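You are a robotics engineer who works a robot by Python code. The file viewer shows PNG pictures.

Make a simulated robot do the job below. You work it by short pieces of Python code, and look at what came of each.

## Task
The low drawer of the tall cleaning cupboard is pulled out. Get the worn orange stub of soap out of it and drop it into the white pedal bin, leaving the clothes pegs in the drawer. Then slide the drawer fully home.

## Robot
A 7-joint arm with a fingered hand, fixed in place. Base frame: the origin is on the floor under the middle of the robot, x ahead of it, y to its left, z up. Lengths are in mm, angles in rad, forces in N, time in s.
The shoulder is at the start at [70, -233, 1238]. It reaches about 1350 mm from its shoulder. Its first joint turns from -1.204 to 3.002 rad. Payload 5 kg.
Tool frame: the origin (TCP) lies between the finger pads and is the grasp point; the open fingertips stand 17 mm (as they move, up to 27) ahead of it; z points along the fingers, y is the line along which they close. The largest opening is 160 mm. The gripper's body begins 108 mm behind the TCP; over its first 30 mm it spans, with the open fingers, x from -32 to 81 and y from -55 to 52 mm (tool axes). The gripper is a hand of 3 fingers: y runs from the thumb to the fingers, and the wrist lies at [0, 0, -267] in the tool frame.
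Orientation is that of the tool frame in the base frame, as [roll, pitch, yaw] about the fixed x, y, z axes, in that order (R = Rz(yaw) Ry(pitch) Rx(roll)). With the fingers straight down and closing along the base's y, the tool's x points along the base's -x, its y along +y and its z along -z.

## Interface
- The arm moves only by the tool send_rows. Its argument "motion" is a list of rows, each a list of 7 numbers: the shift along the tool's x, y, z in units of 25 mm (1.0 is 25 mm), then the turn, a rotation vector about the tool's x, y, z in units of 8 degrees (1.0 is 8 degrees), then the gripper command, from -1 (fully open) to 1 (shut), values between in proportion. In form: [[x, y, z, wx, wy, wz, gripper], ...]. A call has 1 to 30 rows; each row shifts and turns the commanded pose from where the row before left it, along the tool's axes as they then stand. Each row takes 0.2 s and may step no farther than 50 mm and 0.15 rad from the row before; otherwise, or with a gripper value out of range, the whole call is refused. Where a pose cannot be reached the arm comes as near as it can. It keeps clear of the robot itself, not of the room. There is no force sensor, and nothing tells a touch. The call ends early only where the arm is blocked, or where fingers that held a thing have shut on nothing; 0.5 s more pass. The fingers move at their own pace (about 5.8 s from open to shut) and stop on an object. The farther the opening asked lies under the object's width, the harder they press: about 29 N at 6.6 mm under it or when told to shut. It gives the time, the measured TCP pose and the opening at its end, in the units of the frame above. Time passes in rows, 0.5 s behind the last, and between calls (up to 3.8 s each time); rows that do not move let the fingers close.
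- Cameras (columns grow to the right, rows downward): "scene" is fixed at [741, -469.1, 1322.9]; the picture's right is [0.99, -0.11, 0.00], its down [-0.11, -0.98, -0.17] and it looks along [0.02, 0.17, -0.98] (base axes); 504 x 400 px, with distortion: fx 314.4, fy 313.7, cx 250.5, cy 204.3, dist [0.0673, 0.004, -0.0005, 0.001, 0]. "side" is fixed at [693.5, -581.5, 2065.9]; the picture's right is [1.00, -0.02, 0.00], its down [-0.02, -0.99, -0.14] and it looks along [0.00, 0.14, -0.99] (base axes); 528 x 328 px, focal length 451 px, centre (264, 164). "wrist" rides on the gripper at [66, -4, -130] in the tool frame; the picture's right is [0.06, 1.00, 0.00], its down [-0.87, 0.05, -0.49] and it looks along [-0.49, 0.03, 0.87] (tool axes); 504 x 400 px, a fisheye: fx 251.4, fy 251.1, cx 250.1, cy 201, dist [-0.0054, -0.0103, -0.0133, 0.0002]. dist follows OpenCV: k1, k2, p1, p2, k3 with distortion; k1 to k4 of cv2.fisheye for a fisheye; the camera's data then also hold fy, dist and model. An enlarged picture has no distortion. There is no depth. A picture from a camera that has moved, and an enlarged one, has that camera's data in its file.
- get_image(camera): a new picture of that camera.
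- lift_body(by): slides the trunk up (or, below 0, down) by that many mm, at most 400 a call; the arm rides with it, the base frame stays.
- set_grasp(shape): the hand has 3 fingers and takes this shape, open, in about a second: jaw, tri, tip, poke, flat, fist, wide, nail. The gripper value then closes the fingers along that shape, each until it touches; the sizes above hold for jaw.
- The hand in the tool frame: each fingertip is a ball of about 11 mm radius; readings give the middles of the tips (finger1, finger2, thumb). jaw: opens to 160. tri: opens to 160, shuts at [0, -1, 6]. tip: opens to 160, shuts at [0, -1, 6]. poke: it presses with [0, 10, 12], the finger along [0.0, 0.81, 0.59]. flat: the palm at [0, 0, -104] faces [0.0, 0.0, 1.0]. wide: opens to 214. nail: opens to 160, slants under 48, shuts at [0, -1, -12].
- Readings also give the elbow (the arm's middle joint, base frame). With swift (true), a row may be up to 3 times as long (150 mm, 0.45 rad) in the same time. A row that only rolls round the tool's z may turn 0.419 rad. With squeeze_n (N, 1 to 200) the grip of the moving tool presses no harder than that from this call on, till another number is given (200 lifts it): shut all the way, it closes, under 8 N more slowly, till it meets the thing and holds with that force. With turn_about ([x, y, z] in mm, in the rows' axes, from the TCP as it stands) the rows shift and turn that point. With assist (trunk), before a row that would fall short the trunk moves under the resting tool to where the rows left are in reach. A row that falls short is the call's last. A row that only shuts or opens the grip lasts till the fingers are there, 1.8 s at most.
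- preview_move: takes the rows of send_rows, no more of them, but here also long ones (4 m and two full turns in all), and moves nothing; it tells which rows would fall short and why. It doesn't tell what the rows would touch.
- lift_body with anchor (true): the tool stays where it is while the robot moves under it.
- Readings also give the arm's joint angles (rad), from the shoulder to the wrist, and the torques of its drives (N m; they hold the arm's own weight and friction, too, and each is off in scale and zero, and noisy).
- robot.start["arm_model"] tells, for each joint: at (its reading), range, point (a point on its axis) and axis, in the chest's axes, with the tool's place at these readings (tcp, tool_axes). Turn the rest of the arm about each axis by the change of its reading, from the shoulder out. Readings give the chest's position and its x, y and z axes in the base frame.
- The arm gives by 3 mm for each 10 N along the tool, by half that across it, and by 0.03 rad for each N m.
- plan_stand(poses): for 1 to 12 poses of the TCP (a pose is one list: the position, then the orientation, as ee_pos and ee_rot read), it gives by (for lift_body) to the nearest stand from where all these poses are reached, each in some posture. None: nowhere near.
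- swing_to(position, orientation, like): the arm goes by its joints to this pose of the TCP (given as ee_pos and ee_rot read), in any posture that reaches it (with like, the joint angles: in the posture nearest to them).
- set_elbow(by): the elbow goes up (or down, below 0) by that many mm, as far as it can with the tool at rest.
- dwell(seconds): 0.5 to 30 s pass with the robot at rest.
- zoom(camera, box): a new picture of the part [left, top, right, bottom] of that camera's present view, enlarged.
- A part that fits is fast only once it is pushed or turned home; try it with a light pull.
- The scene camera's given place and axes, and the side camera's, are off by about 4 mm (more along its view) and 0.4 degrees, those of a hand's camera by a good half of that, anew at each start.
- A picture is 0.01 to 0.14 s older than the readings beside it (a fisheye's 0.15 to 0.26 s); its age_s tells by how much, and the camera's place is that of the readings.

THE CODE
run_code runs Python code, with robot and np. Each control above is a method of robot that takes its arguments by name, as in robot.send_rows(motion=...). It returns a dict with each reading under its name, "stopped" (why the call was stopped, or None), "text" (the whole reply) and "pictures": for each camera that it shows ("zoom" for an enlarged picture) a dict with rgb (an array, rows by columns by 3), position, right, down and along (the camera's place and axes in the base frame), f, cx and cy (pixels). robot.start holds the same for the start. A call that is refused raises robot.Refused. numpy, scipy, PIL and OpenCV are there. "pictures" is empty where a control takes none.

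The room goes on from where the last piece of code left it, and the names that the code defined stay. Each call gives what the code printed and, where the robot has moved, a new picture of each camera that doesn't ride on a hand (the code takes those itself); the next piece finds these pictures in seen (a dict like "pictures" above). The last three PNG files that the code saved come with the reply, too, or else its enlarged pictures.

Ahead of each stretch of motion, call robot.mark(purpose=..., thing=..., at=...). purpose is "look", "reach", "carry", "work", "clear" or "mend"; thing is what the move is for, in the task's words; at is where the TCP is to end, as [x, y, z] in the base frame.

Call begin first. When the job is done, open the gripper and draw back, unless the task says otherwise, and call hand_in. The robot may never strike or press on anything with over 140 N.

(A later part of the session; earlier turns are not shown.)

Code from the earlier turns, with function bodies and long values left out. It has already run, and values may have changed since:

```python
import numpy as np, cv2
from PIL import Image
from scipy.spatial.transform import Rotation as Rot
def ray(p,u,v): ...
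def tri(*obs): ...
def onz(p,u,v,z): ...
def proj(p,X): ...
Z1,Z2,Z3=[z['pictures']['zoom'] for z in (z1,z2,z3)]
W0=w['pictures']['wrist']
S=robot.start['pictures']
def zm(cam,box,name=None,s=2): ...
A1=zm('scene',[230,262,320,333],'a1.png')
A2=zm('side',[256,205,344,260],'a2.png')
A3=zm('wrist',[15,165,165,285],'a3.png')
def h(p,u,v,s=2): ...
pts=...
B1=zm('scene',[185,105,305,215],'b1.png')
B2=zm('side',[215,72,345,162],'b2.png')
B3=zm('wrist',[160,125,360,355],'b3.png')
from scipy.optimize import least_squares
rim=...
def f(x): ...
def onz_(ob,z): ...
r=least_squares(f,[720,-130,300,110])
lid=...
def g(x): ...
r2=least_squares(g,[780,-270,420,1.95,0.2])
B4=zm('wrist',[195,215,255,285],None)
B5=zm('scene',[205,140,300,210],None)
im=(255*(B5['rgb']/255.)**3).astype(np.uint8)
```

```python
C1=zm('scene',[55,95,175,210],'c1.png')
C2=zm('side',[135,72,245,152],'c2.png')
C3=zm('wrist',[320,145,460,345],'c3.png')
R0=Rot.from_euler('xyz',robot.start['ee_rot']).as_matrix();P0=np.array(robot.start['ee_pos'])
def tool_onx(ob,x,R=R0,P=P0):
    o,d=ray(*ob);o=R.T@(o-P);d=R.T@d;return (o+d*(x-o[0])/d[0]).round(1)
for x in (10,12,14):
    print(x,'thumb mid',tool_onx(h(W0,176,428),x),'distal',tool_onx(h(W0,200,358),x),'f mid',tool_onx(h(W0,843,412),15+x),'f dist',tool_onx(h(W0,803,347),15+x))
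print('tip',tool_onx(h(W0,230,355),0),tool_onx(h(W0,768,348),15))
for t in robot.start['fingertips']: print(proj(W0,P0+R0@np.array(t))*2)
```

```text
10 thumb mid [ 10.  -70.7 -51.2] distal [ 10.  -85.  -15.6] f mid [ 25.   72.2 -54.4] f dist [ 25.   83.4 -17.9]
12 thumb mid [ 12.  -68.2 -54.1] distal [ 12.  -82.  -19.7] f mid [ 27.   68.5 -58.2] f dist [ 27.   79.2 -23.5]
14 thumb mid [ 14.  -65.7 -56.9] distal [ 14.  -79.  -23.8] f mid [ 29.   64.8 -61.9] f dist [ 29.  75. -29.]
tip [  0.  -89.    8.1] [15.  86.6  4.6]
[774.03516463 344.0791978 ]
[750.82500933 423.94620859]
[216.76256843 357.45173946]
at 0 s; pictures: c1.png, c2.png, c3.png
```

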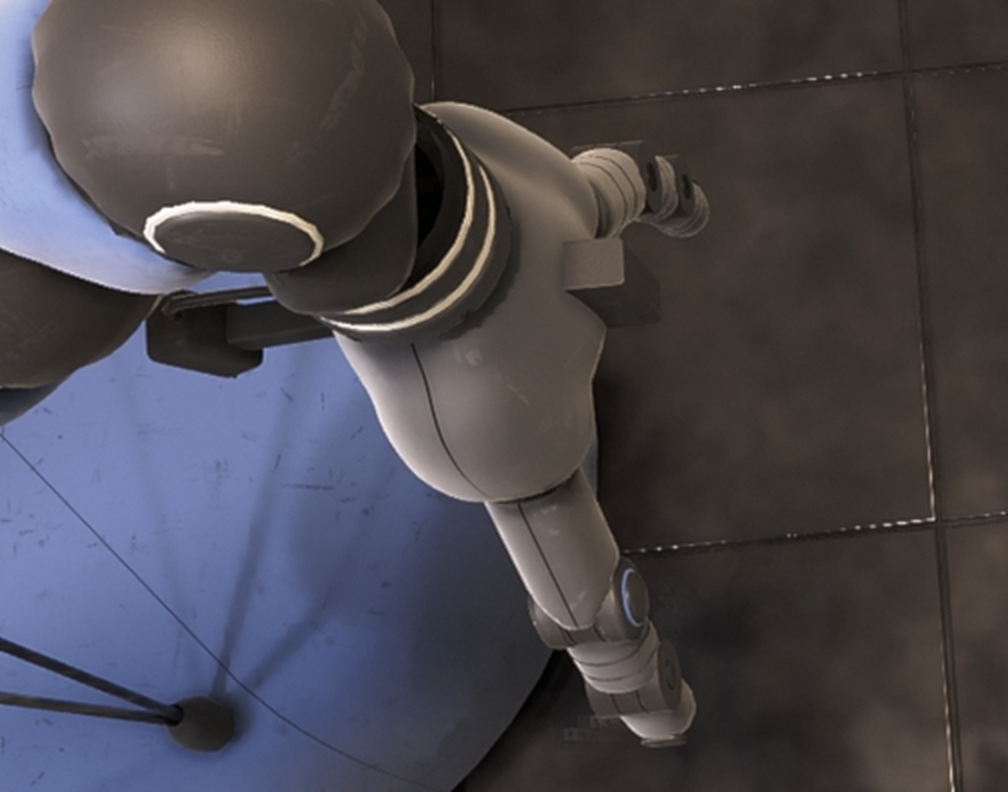

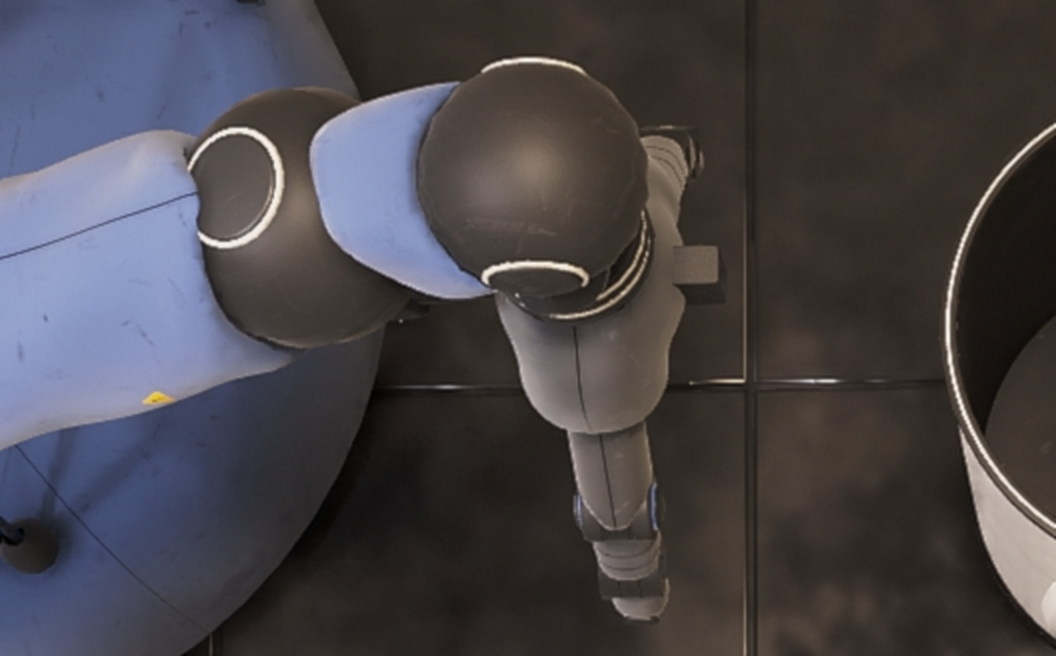

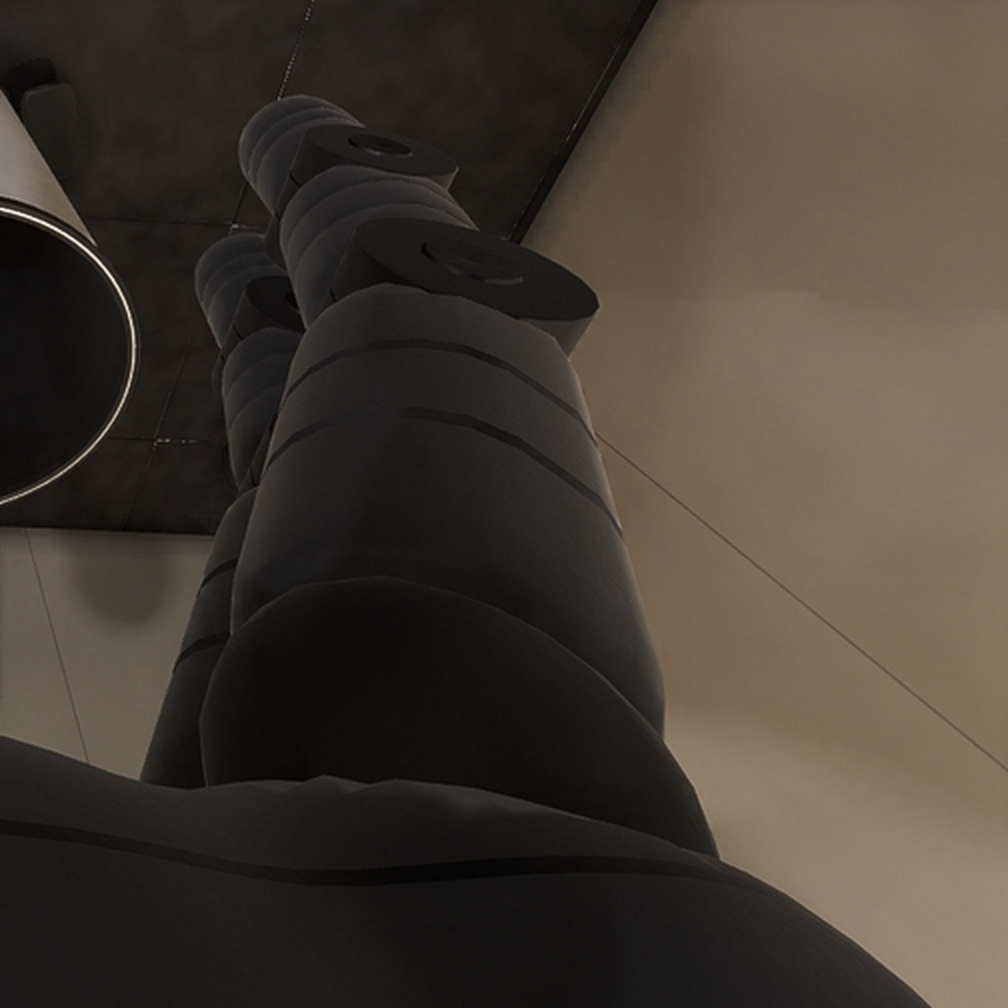

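```python
AM=robot.start['arm_model']
def fk(q,chest=np.array([2.2,-2.9,1238.1]),axes=np.array(robot.start['chest axes'])):
    R=np.eye(3);t=np.zeros(3);pts=[]
    for i in range(7):
        p=np.array(AM['point'][i]);a=np.array(AM['axis'][i]);a=a/np.linalg.norm(a)
        pts.append(R@p+t)
        Ri=Rot.from_rotvec(a*(q[i]-AM['at'][i])).as_matrix()
        t=R@(p-Ri@p)+t;R=R@Ri
    C=np.array(axes).T
    return C@(R@np.array(AM['tcp'])+t)+chest, C@R@np.array(AM['tool_axes']).T, np.array(pts)@C.T+chest
print(fk(robot.start['joint angles']))
def Rdown(yaw_deg,tilt=None):
    R=Rot.from_euler('z',yaw_deg,degrees=True).as_matrix()@np.diag([-1.,1,-1])
    if tilt is not None: R=Rot.from_rotvec(np.radians(tilt)).as_matrix()@R
    return R
def eul(R): return [float(a) for a in Rot.from_matrix(R).as_euler('xyz')]
poses={'grasp':([822,-682,115],Rdown(-12)),'over':([822,-682,340],Rdown(-12)),'bin':([715,-110,400],Rdown(15)),'mid':([560,-330,400],Rdown(0)),
'push0':([790,-530,230],Rdown(0,[-25,0,0])),'push1':([790,-760,230],Rdown(0,[-25,0,0]))}
for k,(p,R) in poses.items(): print(k,robot.plan_stand(poses=[p+eul(R)])['text'])
print(robot.plan_stand(poses=[p+eul(R) for p,R in poses.values()]))
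def row(P,R,P2,R2,g):
    return [float(a) for a in np.r_[R.T@(np.array(P2)-P)/25, np.degrees(Rot.from_matrix(R.T@R2).as_rotvec())/8, g]]
print(robot.preview_move(motion=[row(P0,R0,[760,-580,589],Rdown(-12),-1)]))
```

```text
(array([ 493.30846025, -205.88913085,  592.00994873]), array([[-1.00000177e+00,  1.30893465e-03,  6.46482508e-04],
       [ 1.31916402e-03,  1.00000965e+00, -1.57040789e-03],
       [-6.48824344e-04, -1.56931576e-03, -1.00001295e+00]]), array([[  70.2447    , -144.92994   , 1238.61445   ],
       [  70.20987397, -232.83048001, 1238.57711996],
       [  41.6058059 , -248.97477702, 1073.34911692],
       [  11.76220174, -281.1142177 ,  680.87735027],
       [ 407.3702193 , -206.71423272,  819.70963609],
       [ 493.11615613, -205.43708163,  858.71350568],
       [ 493.15271914, -205.50345438,  803.71284098]]))
grasp by: -600.0
over by: -600.0
bin by: 0.0
mid by: 0.0
push0 by: -400.0
push1 by: -500.0
{'stopped': None, 'text': 'by: -600.0', 'by': -600.0, 'pictures': {}}
{'stopped': None, 'text': 'every row is in reach\nfingertips at the last pose, as now bent (base frame): [[763.0, -487.0, 584.0], [792.0, -494.0, 584.0], [740.0, -668.0, 586.0]]', 'every row is in reach': '', 'fingertips at the last pose, as now bent (base frame)': [[763.0, -487.0, 584.0], [792.0, -494.0, 584.0], [740.0, -668.0, 586.0]], 'pictures': {}}
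at 0 s; pictures: scene, side
```

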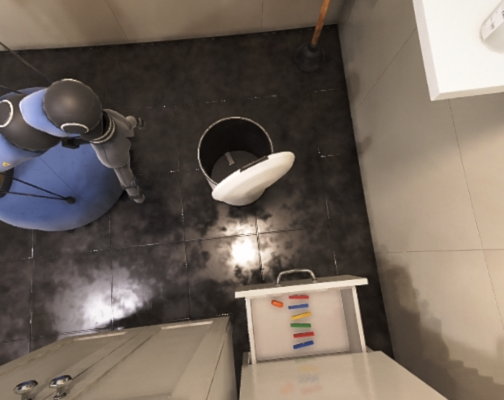

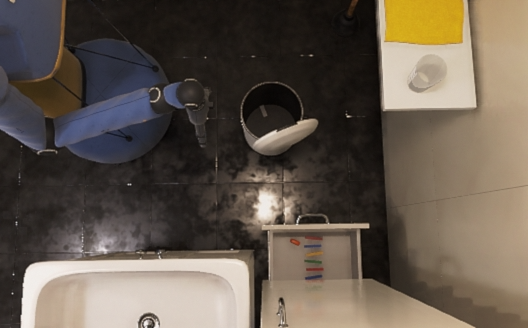

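```python
RNG=np.array(AM['range']);CH0=np.array([2.2,-2.9,1238.1])
def ik(P,R,q0,by,w=0.3,q5=None):
    ch=CH0+[0,0,by];q0=np.array(q0,float)
    def f(q):
        p,r,_=fk(q,ch);e=np.r_[p-np.array(P),300*Rot.from_matrix(R.T@r).as_rotvec(),w*(q-q0)]
        return e if q5 is None else np.r_[e,100*(q[4]-q5)]
    s=least_squares(f,np.clip(q0,RNG[:,0]+1e-3,RNG[:,1]-1e-3),bounds=(RNG[:,0],RNG[:,1]))
    return s.x,np.linalg.norm(s.fun[:6]),fk(s.x,ch)[2]
def dbox(p,lo,hi): return np.linalg.norm(np.maximum(np.maximum(np.array(lo)-p,p-np.array(hi)),0))
LC=np.array([775,-248,485.]);LN=np.array([-0.365,0.931,0])
def dlid(p):
    v=p-LC;n=v@LN;r=np.linalg.norm(v-n*LN);th=38 if r<90 else 22
    return np.hypot(max(r-128,0),max(n-5,-th-n,0))
def dbin(p):
    r=np.hypot(p[0]-731,p[1]+126);return np.hypot(max(abs(r-120)-5,0),max(p[2]-352,0))
OBS={'vanity':lambda p:dbox(p,[-50,-1200,0],[650,-655,900]),'cupb':lambda p:dbox(p,[683,-1200,280],[1110,-775,2000]),'lid':dlid,'bin':dbin,
'front':lambda p:dbox(p,[682,-595,80],[1111,-564,285])}
def clear(pts,P=None,R=None,op=60):
    sp=[]
    for a,b,r0,r1 in ((pts[1],pts[3],65,60),(pts[3],pts[4],56,42),(pts[4],pts[5],42,38),(pts[5],pts[6],38,35)):
        sp+=[(a+(b-a)*t,r0+(r1-r0)*t) for t in np.linspace(0,1,15)]
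    if P is not None:
        e=op/2+11;k=max(47+op*0.14,0)
        for v,r in (([0,0,-180],35),([0,22,-125],35),([0,-22,-125],35),([66,-4,-135],20),([15,k,-50],14),([-15,k,-50],14),([0,-k,-50],14),([15,e,12],11),([-15,e,12],11),([0,-e,12],11)):
            sp.append((np.array(P)+R@np.array(v,float),r))
    return {k:int(min(f(p)-r for p,r in sp)) for k,f in OBS.items()}
q0=np.array(robot.start['joint angles'])
for k in ('grasp','over','bin','push0','push1'):
    p,R=poses[k]
    for by in (-300,-400,-500,-600):
        q,e,pts=ik(p,R,[0.6,0.3,-0.3,1.0,0,-1.5,-1.6],by,q5=0.0)
        print(k,by,q.round(2),round(e,1),pts[3].round(),clear(pts))
```

```text
grasp -300 [ 0.59  0.32  0.44  0.72 -0.   -1.38 -1.9 ] 0.0 [ 391. -425.  518.] {'vanity': 21, 'cupb': 55, 'lid': 184, 'bin': 278, 'front': 61}
grasp -400 [ 0.55  0.3   0.45  0.98 -0.   -1.6  -1.9 ] 0.0 [ 376. -416.  403.] {'vanity': 21, 'cupb': 55, 'lid': 195, 'bin': 257, 'front': 53}
grasp -500 [ 0.56  0.31  0.45  1.16 -0.   -1.79 -1.9 ] 0.0 [ 380. -418.  307.] {'vanity': 21, 'cupb': 55, 'lid': 213, 'bin': 254, 'front': 21}
grasp -600 [ 0.6   0.33  0.44  1.28  0.   -1.95 -1.9 ] 0.0 [ 397. -428.  224.] {'vanity': 21, 'cupb': 55, 'lid': 233, 'bin': 253, 'front': -8}
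over -300 [ 0.57  0.31  0.45  1.19 -0.   -1.83 -1.9 ] 0.0 [ 384. -420.  510.] {'vanity': 21, 'cupb': 55, 'lid': 187, 'bin': 301, 'front': 232}
over -400 [ 0.62  0.33  0.43  1.3   0.   -1.99 -1.9 ] 0.0 [ 402. -431.  430.] {'vanity': 20, 'cupb': 55, 'lid': 183, 'bin': 271, 'front': 190}
over -500 [ 0.66  0.35  0.42  1.38  0.   -2.01 -1.9 ] 44.1 [ 419. -441.  349.] {'vanity': 20, 'cupb': 58, 'lid': 188, 'bin': 255, 'front': 138}
over -600 [ 0.72  0.38  0.39  1.43  0.   -2.01 -1.9 ] 89.2 [ 438. -453.  274.] {'vanity': 20, 'cupb': 58, 'lid': 200, 'bin': 252, 'front': 89}
bin -300 [ 0.24 -0.04 -0.18  1.88  0.   -2.01 -1.64] 42.1 [ 239. -201.  402.] {'vanity': 358, 'cupb': 602, 'lid': 112, 'bin': 166, 'front': 469}
bin -400 [ 0.26 -0.05 -0.18  2.01  0.   -2.01 -1.64] 93.1 [ 249. -199.  306.] {'vanity': 357, 'cupb': 603, 'lid': 117, 'bin': 125, 'front': 445}
bin -500 [ 0.3  -0.06 -0.18  2.11  0.   -2.01 -1.64] 142.6 [ 271. -195.  214.] {'vanity': 357, 'cupb': 603, 'lid': 120, 'bin': 87, 'front': 427}
bin -600 [ 0.37 -0.07 -0.18  2.17 -0.   -2.01 -1.64] 190.5 [ 306. -188.  130.] {'vanity': 357, 'cupb': 604, 'lid': 122, 'bin': 52, 'front': 413}
push0 -300 [ 0.33  0.4  -0.18  1.39  0.   -1.69 -1.53] 0.0 [ 271. -447.  459.] {'vanity': 147, 'cupb': 299, 'lid': 69, 'bin': 165, 'front': 149}
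push0 -400 [ 0.35  0.42 -0.13  1.54  0.   -1.86 -1.59] 0.0 [ 282. -456.  368.] {'vanity': 138, 'cupb': 299, 'lid': 73, 'bin': 159, 'front': 149}
push0 -500 [ 0.4   0.43 -0.1   1.65  0.   -2.01 -1.65] 3.4 [ 306. -465.  283.] {'vanity': 130, 'cupb': 298, 'lid': 78, 'bin': 153, 'front': 137}
push0 -600 [ 0.43  0.45 -0.05  1.76  0.   -2.01 -1.7 ] 49.6 [ 314. -476.  194.] {'vanity': 118, 'cupb': 289, 'lid': 85, 'bin': 152, 'front': 108}
push1 -300 [ 0.39  0.49  0.07  1.13 -0.   -1.48 -1.81] 0.0 [ 292. -500.  496.] {'vanity': 2, 'cupb': 69, 'lid': 238, 'bin': 335, 'front': 121}
push1 -400 [ 0.4   0.51  0.11  1.29 -0.   -1.65 -1.87] 0.0 [ 293. -511.  403.] {'vanity': 0, 'cupb': 69, 'lid': 245, 'bin': 328, 'front': 121}
push1 -500 [ 0.44  0.54  0.14  1.41 -0.   -1.81 -1.92] 0.0 [ 308. -524.  320.] {'vanity': -2, 'cupb': 69, 'lid': 252, 'bin': 325, 'front': 97}
push1 -600 [ 0.51  0.57  0.15  1.49 -0.   -1.95 -1.97] 0.0 [ 334. -539.  247.] {'vanity': -6, 'cupb': 69, 'lid': 261, 'bin': 325, 'front': 71}
at 0 s; pictures: none, as the robot has not moved
```

```python
from scipy.spatial.transform import Slerp
from math import comb
last=robot.start
def pose(r=None):
    r=r or last;return np.array(r['ee_pos'],float),Rot.from_euler('xyz',r['ee_rot']).as_matrix()
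def G(w): return float(np.clip(1-2*w/160,-1,1))
def ease(n,a=0.3):
    t=(np.arange(n)+.5)/n;v=np.sin(np.pi/2*np.clip(np.minimum(t,1-t)/a,0,1));return np.cumsum(v)/v.sum()
def curve(P,R,ctrl,R2,n):
    c=np.array([P]+list(ctrl),float);m=len(c)-1;t=np.linspace(0,1,400)
    X=sum(comb(m,i)*((t**i)*(1-t)**(m-i))[:,None]*c[i] for i in range(m+1))
    L=np.r_[0,np.cumsum(np.linalg.norm(np.diff(X,axis=0),axis=1))];s=np.clip(ease(n),0,1)
    sl=Slerp([0,1],Rot.from_matrix([R,R2]))
    return [(np.array([np.interp(u*L[-1],L,X[:,j]) for j in range(3)]),sl(u).as_matrix()) for u in s]
def torows(P,R,way,g):
    out=[];g=np.broadcast_to(g,len(way))
    for (p,r),gi in zip(way,g): out.append(row(P,R,p,r,gi));P,R=p,r
    return out
def check(way,by,op=60,q=None,q5=None,every=2):
    q=np.array(last['joint angles']) if q is None else q
    for i,(p,r) in enumerate(way):
        q,e,pts=ik(p,r,q,by,q5=q5)
        if i%every==0 or i==len(way)-1: print(i,p.round(),q.round(2),round(e,1),pts[3].round(),clear(pts,p,r,op))
    return q
def send(rows,**k):
    global last
    last=robot.send_rows(motion=rows,**k);print(last['text'],'\nstopped',last['stopped']);return last
P,R=pose()
way=curve(P,R,[[590,-440,610],[800,-620,645]],Rdown(-12),16)
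check(way,0,160)
rows=torows(P,R,way,G(110));print(max(np.linalg.norm(r[:3])*25 for r in rows))
print(robot.preview_move(motion=rows)['text'])
```

```text
0 [ 497. -215.  590.] [-0.17  0.09 -0.13  2.17  0.17 -1.99 -1.58] 0.0 [  13. -279.  681.] {'vanity': 316, 'cupb': 494, 'lid': 161, 'bin': 233, 'front': 421}
2 [ 517. -260.  594.] [-0.14  0.07 -0.02  2.14  0.17 -2.01 -1.67] 0.0 [  32. -273.  679.] {'vanity': 293, 'cupb': 445, 'lid': 156, 'bin': 231, 'front': 390}
4 [ 554. -329.  601.] [-0.05 -0.01  0.2   2.07  0.   -2.01 -1.71] 4.0 [  77. -234.  676.] {'vanity': 223, 'cupb': 368, 'lid': 102, 'bin': 236, 'front': 350}
6 [ 599. -399.  610.] [ 0.05  0.02  0.31  1.97  0.   -2.01 -1.79] 6.4 [ 134. -253.  680.] {'vanity': 154, 'cupb': 288, 'lid': 61, 'bin': 250, 'front': 323}
8 [ 648. -465.  619.] [ 0.17  0.07  0.38  1.84  0.   -2.01 -1.83] 4.4 [ 197. -284.  693.] {'vanity': 88, 'cupb': 213, 'lid': 73, 'bin': 276, 'front': 314}
10 [ 702. -527.  628.] [ 0.29  0.13  0.42  1.68  0.   -2.   -1.85] 0.0 [ 260. -321.  716.] {'vanity': 43, 'cupb': 146, 'lid': 128, 'bin': 311, 'front': 321}
12 [ 758. -583.  638.] [ 0.4   0.2   0.43  1.5   0.   -1.95 -1.86] 0.0 [ 316. -358.  748.] {'vanity': 71, 'cupb': 92, 'lid': 192, 'bin': 353, 'front': 336}
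14 [ 795. -616.  644.] [ 0.48  0.24  0.43  1.38  0.   -1.91 -1.85] 0.0 [ 351. -382.  774.] {'vanity': 59, 'cupb': 59, 'lid': 235, 'bin': 383, 'front': 337}
15 [ 800. -620.  645.] [ 0.49  0.25  0.42  1.36  0.   -1.9  -1.85] 0.0 [ 356. -385.  778.] {'vanity': 58, 'cupb': 54, 'lid': 241, 'bin': 388, 'front': 338}
41.516950195781924
would fall short: row 4, 5, 6, 7, 8, 9 (row 4: joint 6 at its end (1 is at the shoulder); short by 19.0 mm and 0.0 rad; another posture of the arm reaches the last pose; with assist the robot looks for a place from which the rows are in reach)
fingertips at the last pose, as now bent (base frame): [[803.0, -527.0, 640.0], [832.0, -533.0, 640.0], [780.0, -708.0, 642.0]]
at 0 s; pictures: scene, side
```

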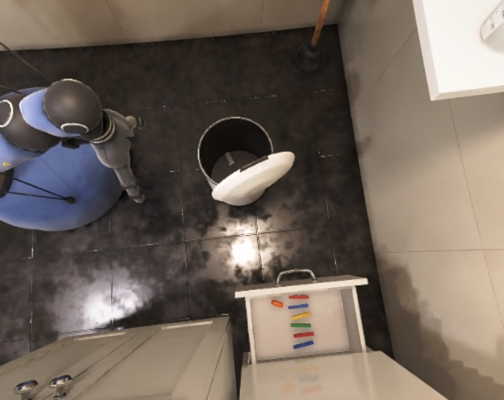

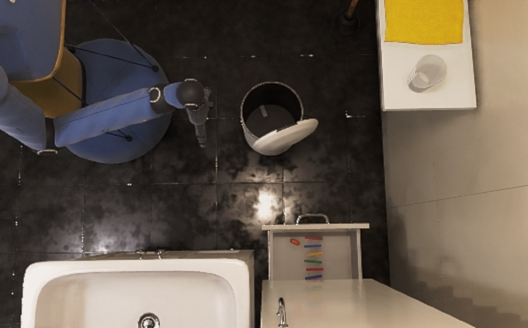

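```python
way=curve(P,R,[[590,-440,610],[800,-620,645]],Rdown(-12),16)
s=ease(16)
way=[(p,Rot.from_rotvec(np.radians(8*np.sin(np.pi*u))*np.array([-0.3,-0.95,0])).as_matrix()@r) for (p,r),u in zip(way,s)]
check(way,0,160)
rows=torows(P,R,way,G(110))
pv=robot.preview_move(motion=rows)['text'];print(pv)
if pv.startswith('every row'):
    robot.mark(purpose='reach',thing='orange stub of soap',at=[800,-620,645])
    send(rows)
    W1=robot.get_image(camera='wrist')['pictures']['wrist']
    Image.fromarray(W1['rgb']).resize((1008,800),Image.LANCZOS).save('w1.png')
```

```text
0 [ 497. -215.  590.] [-0.17  0.09 -0.13  2.17  0.17 -1.99 -1.58] 0.0 [  12. -280.  681.] {'vanity': 315, 'cupb': 494, 'lid': 161, 'bin': 233, 'front': 421}
2 [ 517. -260.  594.] [-0.16  0.09 -0.04  2.16  0.18 -1.96 -1.65] 0.0 [  20. -283.  680.] {'vanity': 293, 'cupb': 444, 'lid': 156, 'bin': 230, 'front': 391}
4 [ 554. -329.  601.] [-0.11  0.08  0.08  2.11  0.2  -1.92 -1.78] 0.0 [  47. -283.  678.] {'vanity': 223, 'cupb': 367, 'lid': 100, 'bin': 235, 'front': 352}
6 [ 599. -399.  610.] [-0.02  0.08  0.21  2.03  0.22 -1.9  -1.89] 0.0 [  96. -286.  679.] {'vanity': 153, 'cupb': 288, 'lid': 59, 'bin': 249, 'front': 325}
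8 [ 648. -465.  619.] [ 0.1   0.1   0.3   1.91  0.22 -1.9  -1.96] 0.0 [ 159. -303.  687.] {'vanity': 88, 'cupb': 212, 'lid': 73, 'bin': 274, 'front': 316}
10 [ 702. -527.  628.] [ 0.23  0.16  0.35  1.74  0.22 -1.91 -1.99] 0.0 [ 230. -333.  708.] {'vanity': 43, 'cupb': 146, 'lid': 128, 'bin': 309, 'front': 322}
12 [ 758. -583.  638.] [ 0.37  0.22  0.36  1.53  0.21 -1.92 -1.99] 0.0 [ 300. -370.  744.] {'vanity': 70, 'cupb': 91, 'lid': 192, 'bin': 352, 'front': 336}
14 [ 795. -616.  644.] [ 0.47  0.27  0.35  1.38  0.2  -1.91 -1.99] 0.0 [ 345. -395.  775.] {'vanity': 70, 'cupb': 59, 'lid': 235, 'bin': 383, 'front': 337}
15 [ 800. -620.  645.] [ 0.48  0.27  0.35  1.35  0.2  -1.91 -1.99] 0.0 [ 351. -398.  779.] {'vanity': 68, 'cupb': 54, 'lid': 241, 'bin': 388, 'front': 338}
every row is in reach
fingertips at the last pose, as now bent (base frame): [[803.0, -527.0, 640.0], [832.0, -533.0, 640.0], [780.0, -708.0, 642.0]]
clock: 4.3
ee_pos: [798.9, -617.8, 645.8]
ee_rot: [-3.141, 0.001, 2.935]
width: 109.6
shape: jaw
fingertips: [[15.3, 65.0, 7.1], [-15.1, 65.3, 7.5], [-0.2, -66.4, 5.1]]
joint angles: [0.476, 0.267, 0.361, 1.388, 0.162, -1.922, -1.96]
joint torques: [50.74, 24.33, 1.02, 11.92, 0.2, -0.23, -0.16]
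elbow: [350.0, -395.1, 775.9]
joints allow a turn about the tool's z of: [5.411, -1.745]
trunk travel left (down, up): [-628.0, 312.0]
chest position: [6.8, -5.7, 1237.2]
chest axes: [[1.0, 0.0001, -0.0039], [0.0, 1.0, 0.0044], [0.0039, -0.0044, 1.0]] 
stopped None
at 4 s; pictures: scene, side, w1.png
```

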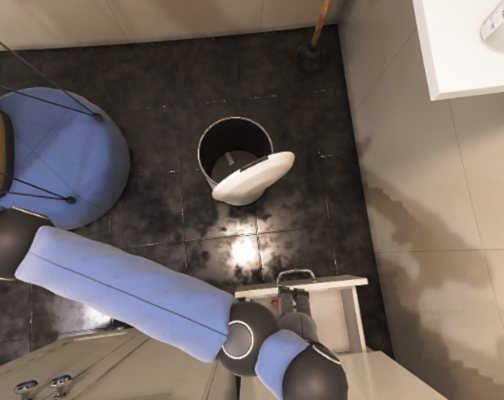

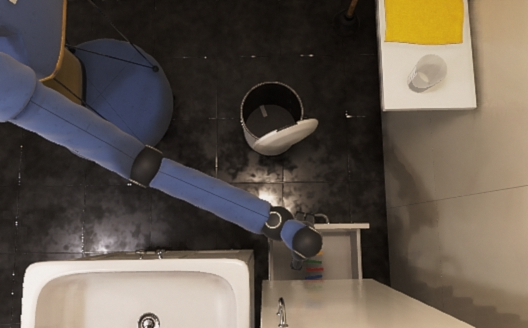

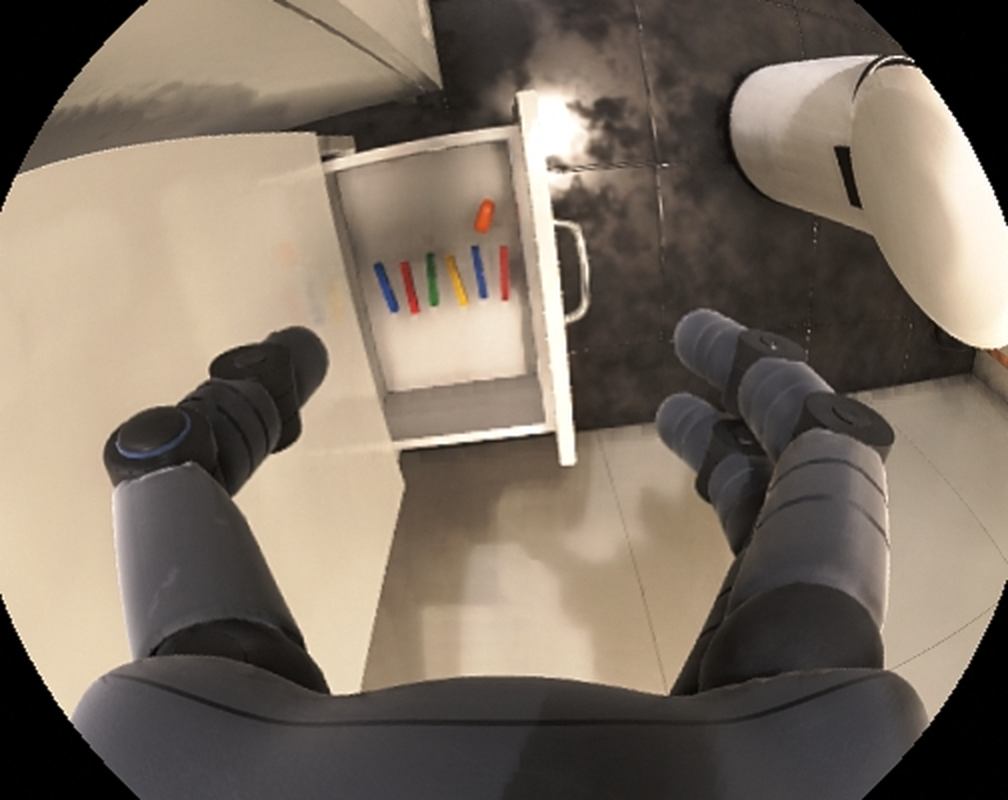

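```python
st1=last
P1,R1=pose()
D1=zm('wrist',[140,35,310,240],'d1.png')
D2=zm('wrist',[205,78,289,162],'d2.png')
D3=zm('wrist',[45,150,185,270],'d3.png')
for p in (W1,D1,D2,D3): print({a:b for a,b in p.items() if a in('f','cx','cy','position')},p['rgb'].shape)
for x in (12,):
    k=dict(R=R1,P=P1)
    print(x,'thumb mid',tool_onx(h(W1,154,432),x,**k),'distal',tool_onx(h(W1,249,361),10.5,**k),'f mid',tool_onx(h(W1,850,412),15+x,**k),'f dist',tool_onx(h(W1,772,345),25.5,**k))
for t in last['fingertips']: print(proj(W1,P1+R1@np.array(t))*2)
```

```text
{'position': array([ 734.1, -607.2,  776.6]), 'f': 251.4, 'cx': 250.1, 'cy': 201.0} (400, 504, 3)
{'position': array([ 734.1, -607.2,  776.6]), 'f': 489.6, 'cx': 320.6, 'cy': 421.7} (504, 504, 3)
{'position': array([ 734.1, -607.2,  776.6]), 'f': 1309.3, 'cx': 270.1, 'cy': 708.8} (504, 504, 3)
{'position': array([ 734.1, -607.2,  776.6]), 'f': 579.6, 'cx': 657.3, 'cy': 221.2} (504, 504, 3)
12 thumb mid [ 12.  -73.5 -57.2] distal [ 10.5 -67.4 -18.5] f mid [ 27.   70.  -58.8] f dist [ 25.5  70.  -21.9]
[708.02318306 335.99445791]
[687.12521439 418.50829364]
[287.53205204 359.65065986]
at 4 s; pictures: d1.png, d2.png, d3.png
```

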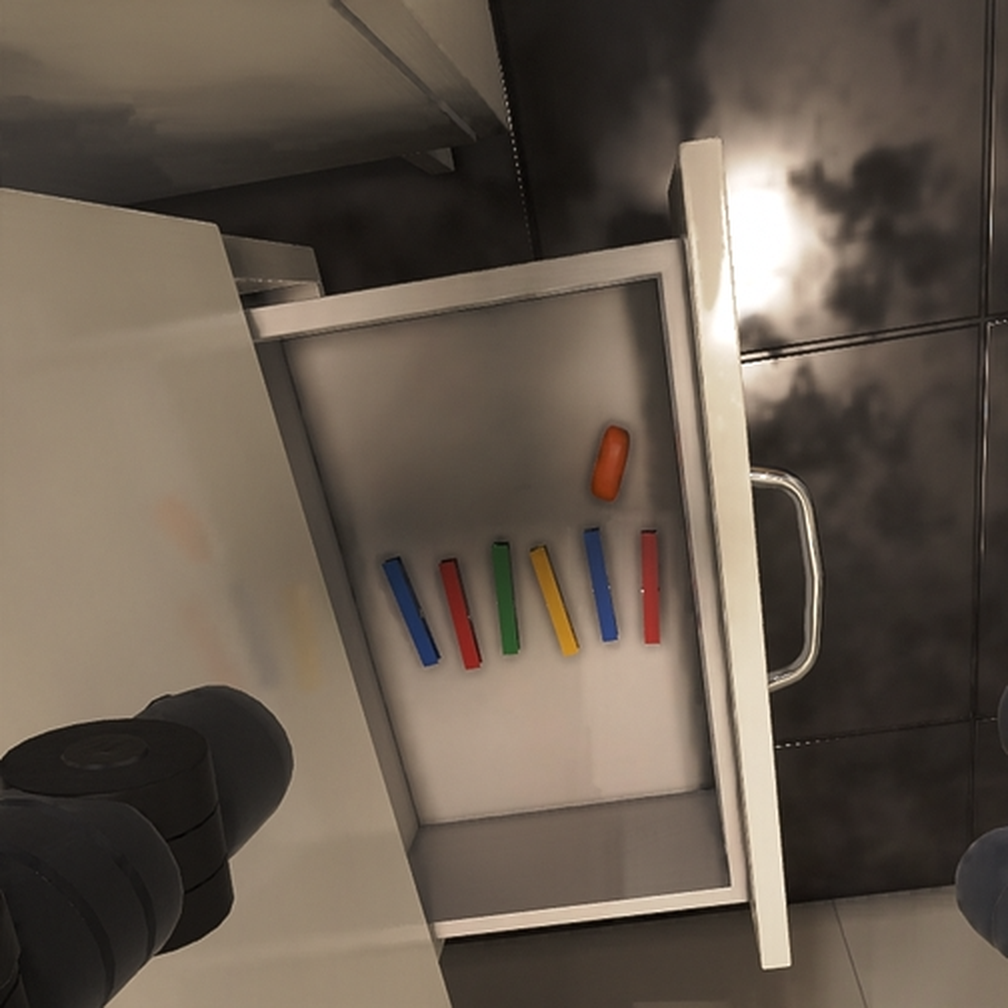

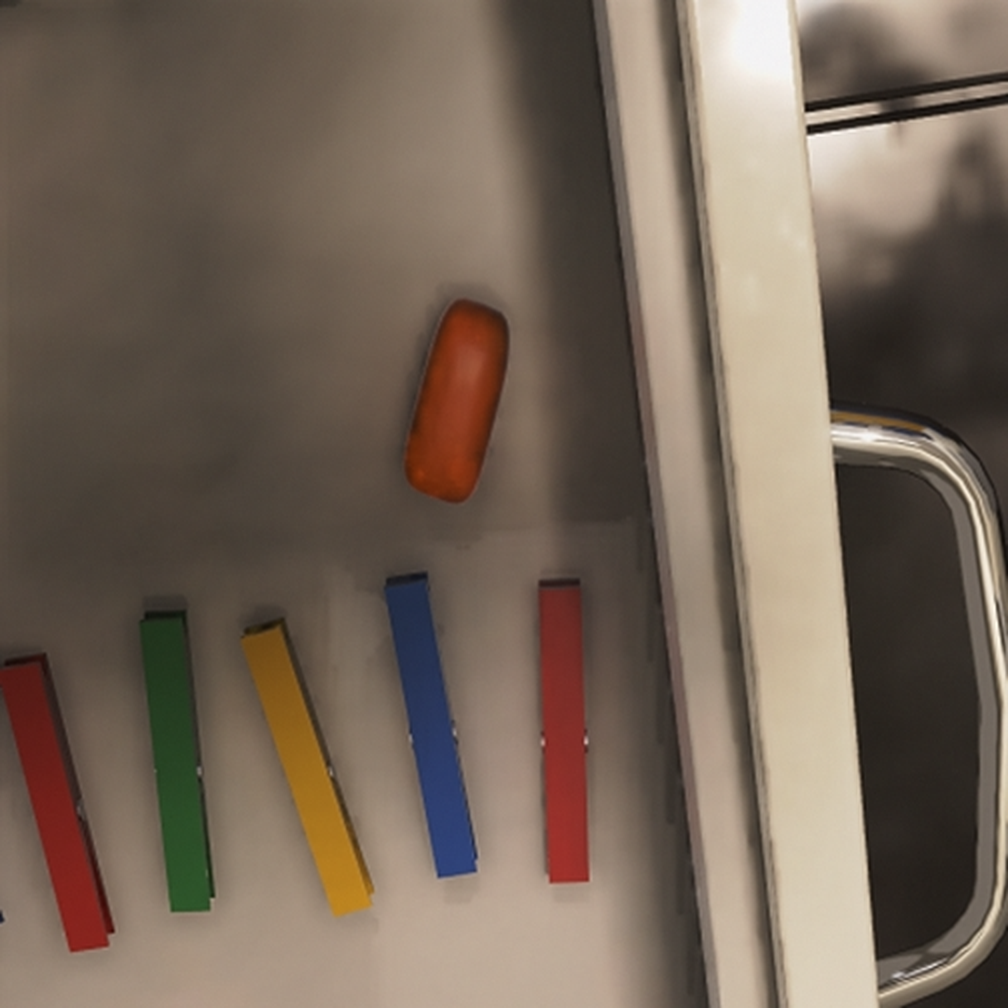

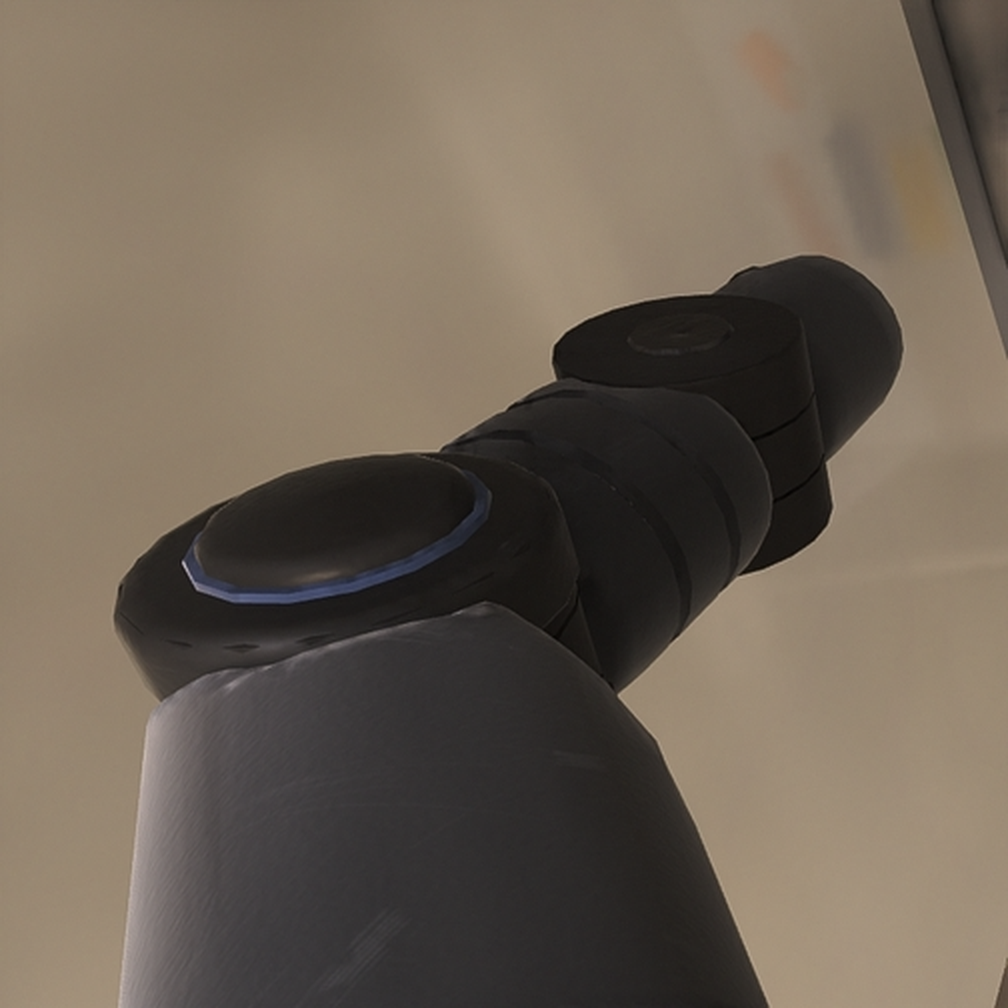

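```python
print('soap',tri(h(A1,529,468),h(A2,469,443),h(D2,457,401)))
print('red R',tri(h(A1,882,411),h(A2,796,421),h(D2,550,883)),'blueR',tri(h(A1,878,501),h(A2,783,502),h(D2,438,878)),'yelR',tri(h(A1,909,588),h(A2,804,582),h(D2,334,917)))
print('frontL',tri(h(A1,56,340),h(A2,71,242),h(D1,722,138)),'frontR',tri((Z1,447,73),(Z2,425,77),h(D1,791,967)))
print('frontL in',tri(h(A1,62,402),h(A2,73,296),h(D1,680,143)),'frontR in',tri((Z1,449,91),(Z2,425,92),h(D1,762,969)))
print('inner top L',tri(h(A1,228,417),h(A2,204,331),h(D1,662,273)),'inner top R',tri((Z1,400,106),(Z2,385,103),h(D1,731,887)))
print('floor back R',tri((Z1,392,299),h(D1,420,826)))
print('door L',tri((Z1,55,347),(Z2,76,264),h(D1,218,225)))
for z in (85,95,105,115):
    print(z,[onz(*h(D1,*q),z) for q in [(420,826),(713,789),(655,281),(285,341)]],onz(Z1,392,299,z))
for z in (85,95,105,115):
    print(z,[onz(*h(D2,*q),z) for q in [(457,401),(482,302),(434,497),(424,390),(494,408)]])
print('carcass',[ (onz(*h(D1,313,246),z),onz(*h(D1,319,282),z),onz(Z1,58,306,z)) for z in (0,60,80,100)])
```

```text
soap (array([ 824.4, -638.9,  113.9]), [4.1, 0.9, 4.2])
red R (array([ 939.1, -632.3,  132.4]), [4.7, 0.9, 4.4]) blueR (array([ 933.3, -660. ,  134.6]), [4.8, 0.8, 4.3]) yelR (array([ 939.1, -687.5,  136.7]), [5.1, 1.1, 4.2])
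frontL (array([ 682.5, -565.6,  263.1]), [3.0, 2.0, 1.1]) frontR (array([1103.3, -566.6,  291.2]), [3.9, 0.9, 3.4])
frontL in (array([ 682.3, -583.4,  264.3]), [3.0, 2.5, 0.8]) frontR in (array([1102.2, -584.2,  291.3]), [3.9, 1.0, 3.4])
inner top L (array([ 727.9, -596.7,  224.9]), [1.8, 1.1, 1.2]) inner top R (array([1060.4, -596.8,  260.1]), [3.9, 1.2, 3.3])
floor back R (array([1046.3, -812.3,  153.4]), [3.5, 3.5])
door L (array([ 684.7, -774.3,  304. ]), [3.2, 0.4, 2.8])
85 [array([1080.3, -838.8,   85. ]), array([1081. , -602.1,   85. ]), array([ 731.1, -599.8,   85. ]), array([ 730.1, -834.7,   85. ])] [1064.6 -828.5   85. ]
95 [array([1075.3, -835.5,   95. ]), array([1075.9, -602.2,   95. ]), array([ 731.1, -599.9,   95. ]), array([ 730.2, -831.4,   95. ])] [1062.  -825.6   95. ]
105 [array([1070.3, -832.1,  105. ]), array([1070.9, -602.3,  105. ]), array([ 731.2, -600. ,  105. ]), array([ 730.2, -828.1,  105. ])] [1059.4 -822.7  105. ]
115 [array([1065.3, -828.8,  115. ]), array([1065.9, -602.3,  115. ]), array([ 731.2, -600.1,  115. ]), array([ 730.3, -824.8,  115. ])] [1056.8 -819.8  115. ]
85 [array([ 831.2, -643.6,   85. ]), array([ 809.5, -633.9,   85. ]), array([ 853., -653.,   85.]), array([ 827.5, -651.3,   85. ]), array([ 834.1, -634.7,   85. ])]
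95 [array([ 829.8, -643.1,   95. ]), array([ 808.4, -633.5,   95. ]), array([ 851.2, -652.3,   95. ]), array([ 826.1, -650.7,   95. ]), array([ 832.7, -634.3,   95. ])]
105 [array([ 828.4, -642.6,  105. ]), array([ 807.4, -633.2,  105. ]), array([ 849.5, -651.7,  105. ]), array([ 824.8, -650. ,  105. ]), array([ 831.2, -633.9,  105. ])]
115 [array([ 827., -642.,  115.]), array([ 806.3, -632.8,  115. ]), array([ 847.8, -651. ,  115. ]), array([ 823.4, -649.4,  115. ]), array([ 829.8, -633.5,  115. ])]
carcass [(array([ 677.1, -825.4,    0. ]), array([ 698.1, -827.8,    0. ]), array([ 673.3, -816. ,    0. ])), (array([ 681.5, -808.6,   60. ]), array([ 700.9, -810.8,   60. ]), array([ 676.4, -800.2,   60. ])), (array([ 683. , -802.9,   80. ]), array([ 701.8, -805.1,   80. ]), array([ 677.4, -795. ,   80. ])), (array([ 684.4, -797.3,  100. ]), array([ 702.8, -799.4,  100. ]), array([ 678.4, -789.7,  100. ]))]
at 4 s; pictures: none, as the robot has not moved
```

```python
robot.mark(purpose='reach',thing='orange stub of soap',at=[799,-618,346])
last=robot.lift_body(by=-300);print(last['text'])
st2=last;P2,R2=pose()
r=robot.get_image(camera='wrist');W2=r['pictures']['wrist'];print(r['text'])
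Image.fromarray(W2['rgb']).resize((1008,800),Image.LANCZOS).save('w2.png')
u,v=proj(W2,[826,-641,120])
E2=zm('wrist',[int(u-42),int(v-42),int(u+42),int(v+42)],'e2.png')
E1=zm('wrist',[90,60,340,330],'e1.png')
for p in (W2,E1,E2): print({a:b for a,b in p.items() if a in('f','cx','cy','position')},p['rgb'].shape)
```

```text
clock: 8.7
ee_pos: [799.2, -618.0, 347.9]
ee_rot: [-3.141, 0.001, 2.935]
width: 109.6
shape: jaw
fingertips: [[15.3, 65.0, 7.1], [-15.1, 65.3, 7.5], [-0.2, -66.4, 5.1]]
joint angles: [0.476, 0.276, 0.346, 1.382, 0.202, -1.923, -1.988]
joint torques: [50.19, 23.91, 1.71, 11.81, 0.08, -0.19, -0.22]
elbow: [346.7, -398.7, 477.5]
trunk travel left (down, up): [-328.0, 612.0]
chest position: [3.4, -3.2, 938.6]
chest axes: [[1.0, 0.0, -0.0039], [0.0, 1.0, 0.0043], [0.0039, -0.0043, 1.0]]
taken
{'position': array([ 735.6, -607.1,  479.3]), 'f': 251.4, 'cx': 250.1, 'cy': 201.0} (400, 504, 3)
{'position': array([ 735.6, -607.1,  479.3]), 'f': 346.1, 'cx': 329.7, 'cy': 266.9} (504, 504, 3)
{'position': array([ 735.6, -607.1,  479.3]), 'f': 1356.5, 'cx': 341.7, 'cy': 628.9} (504, 504, 3)
at 9 s; pictures: scene, side, w2.png, e2.png, e1.png
```

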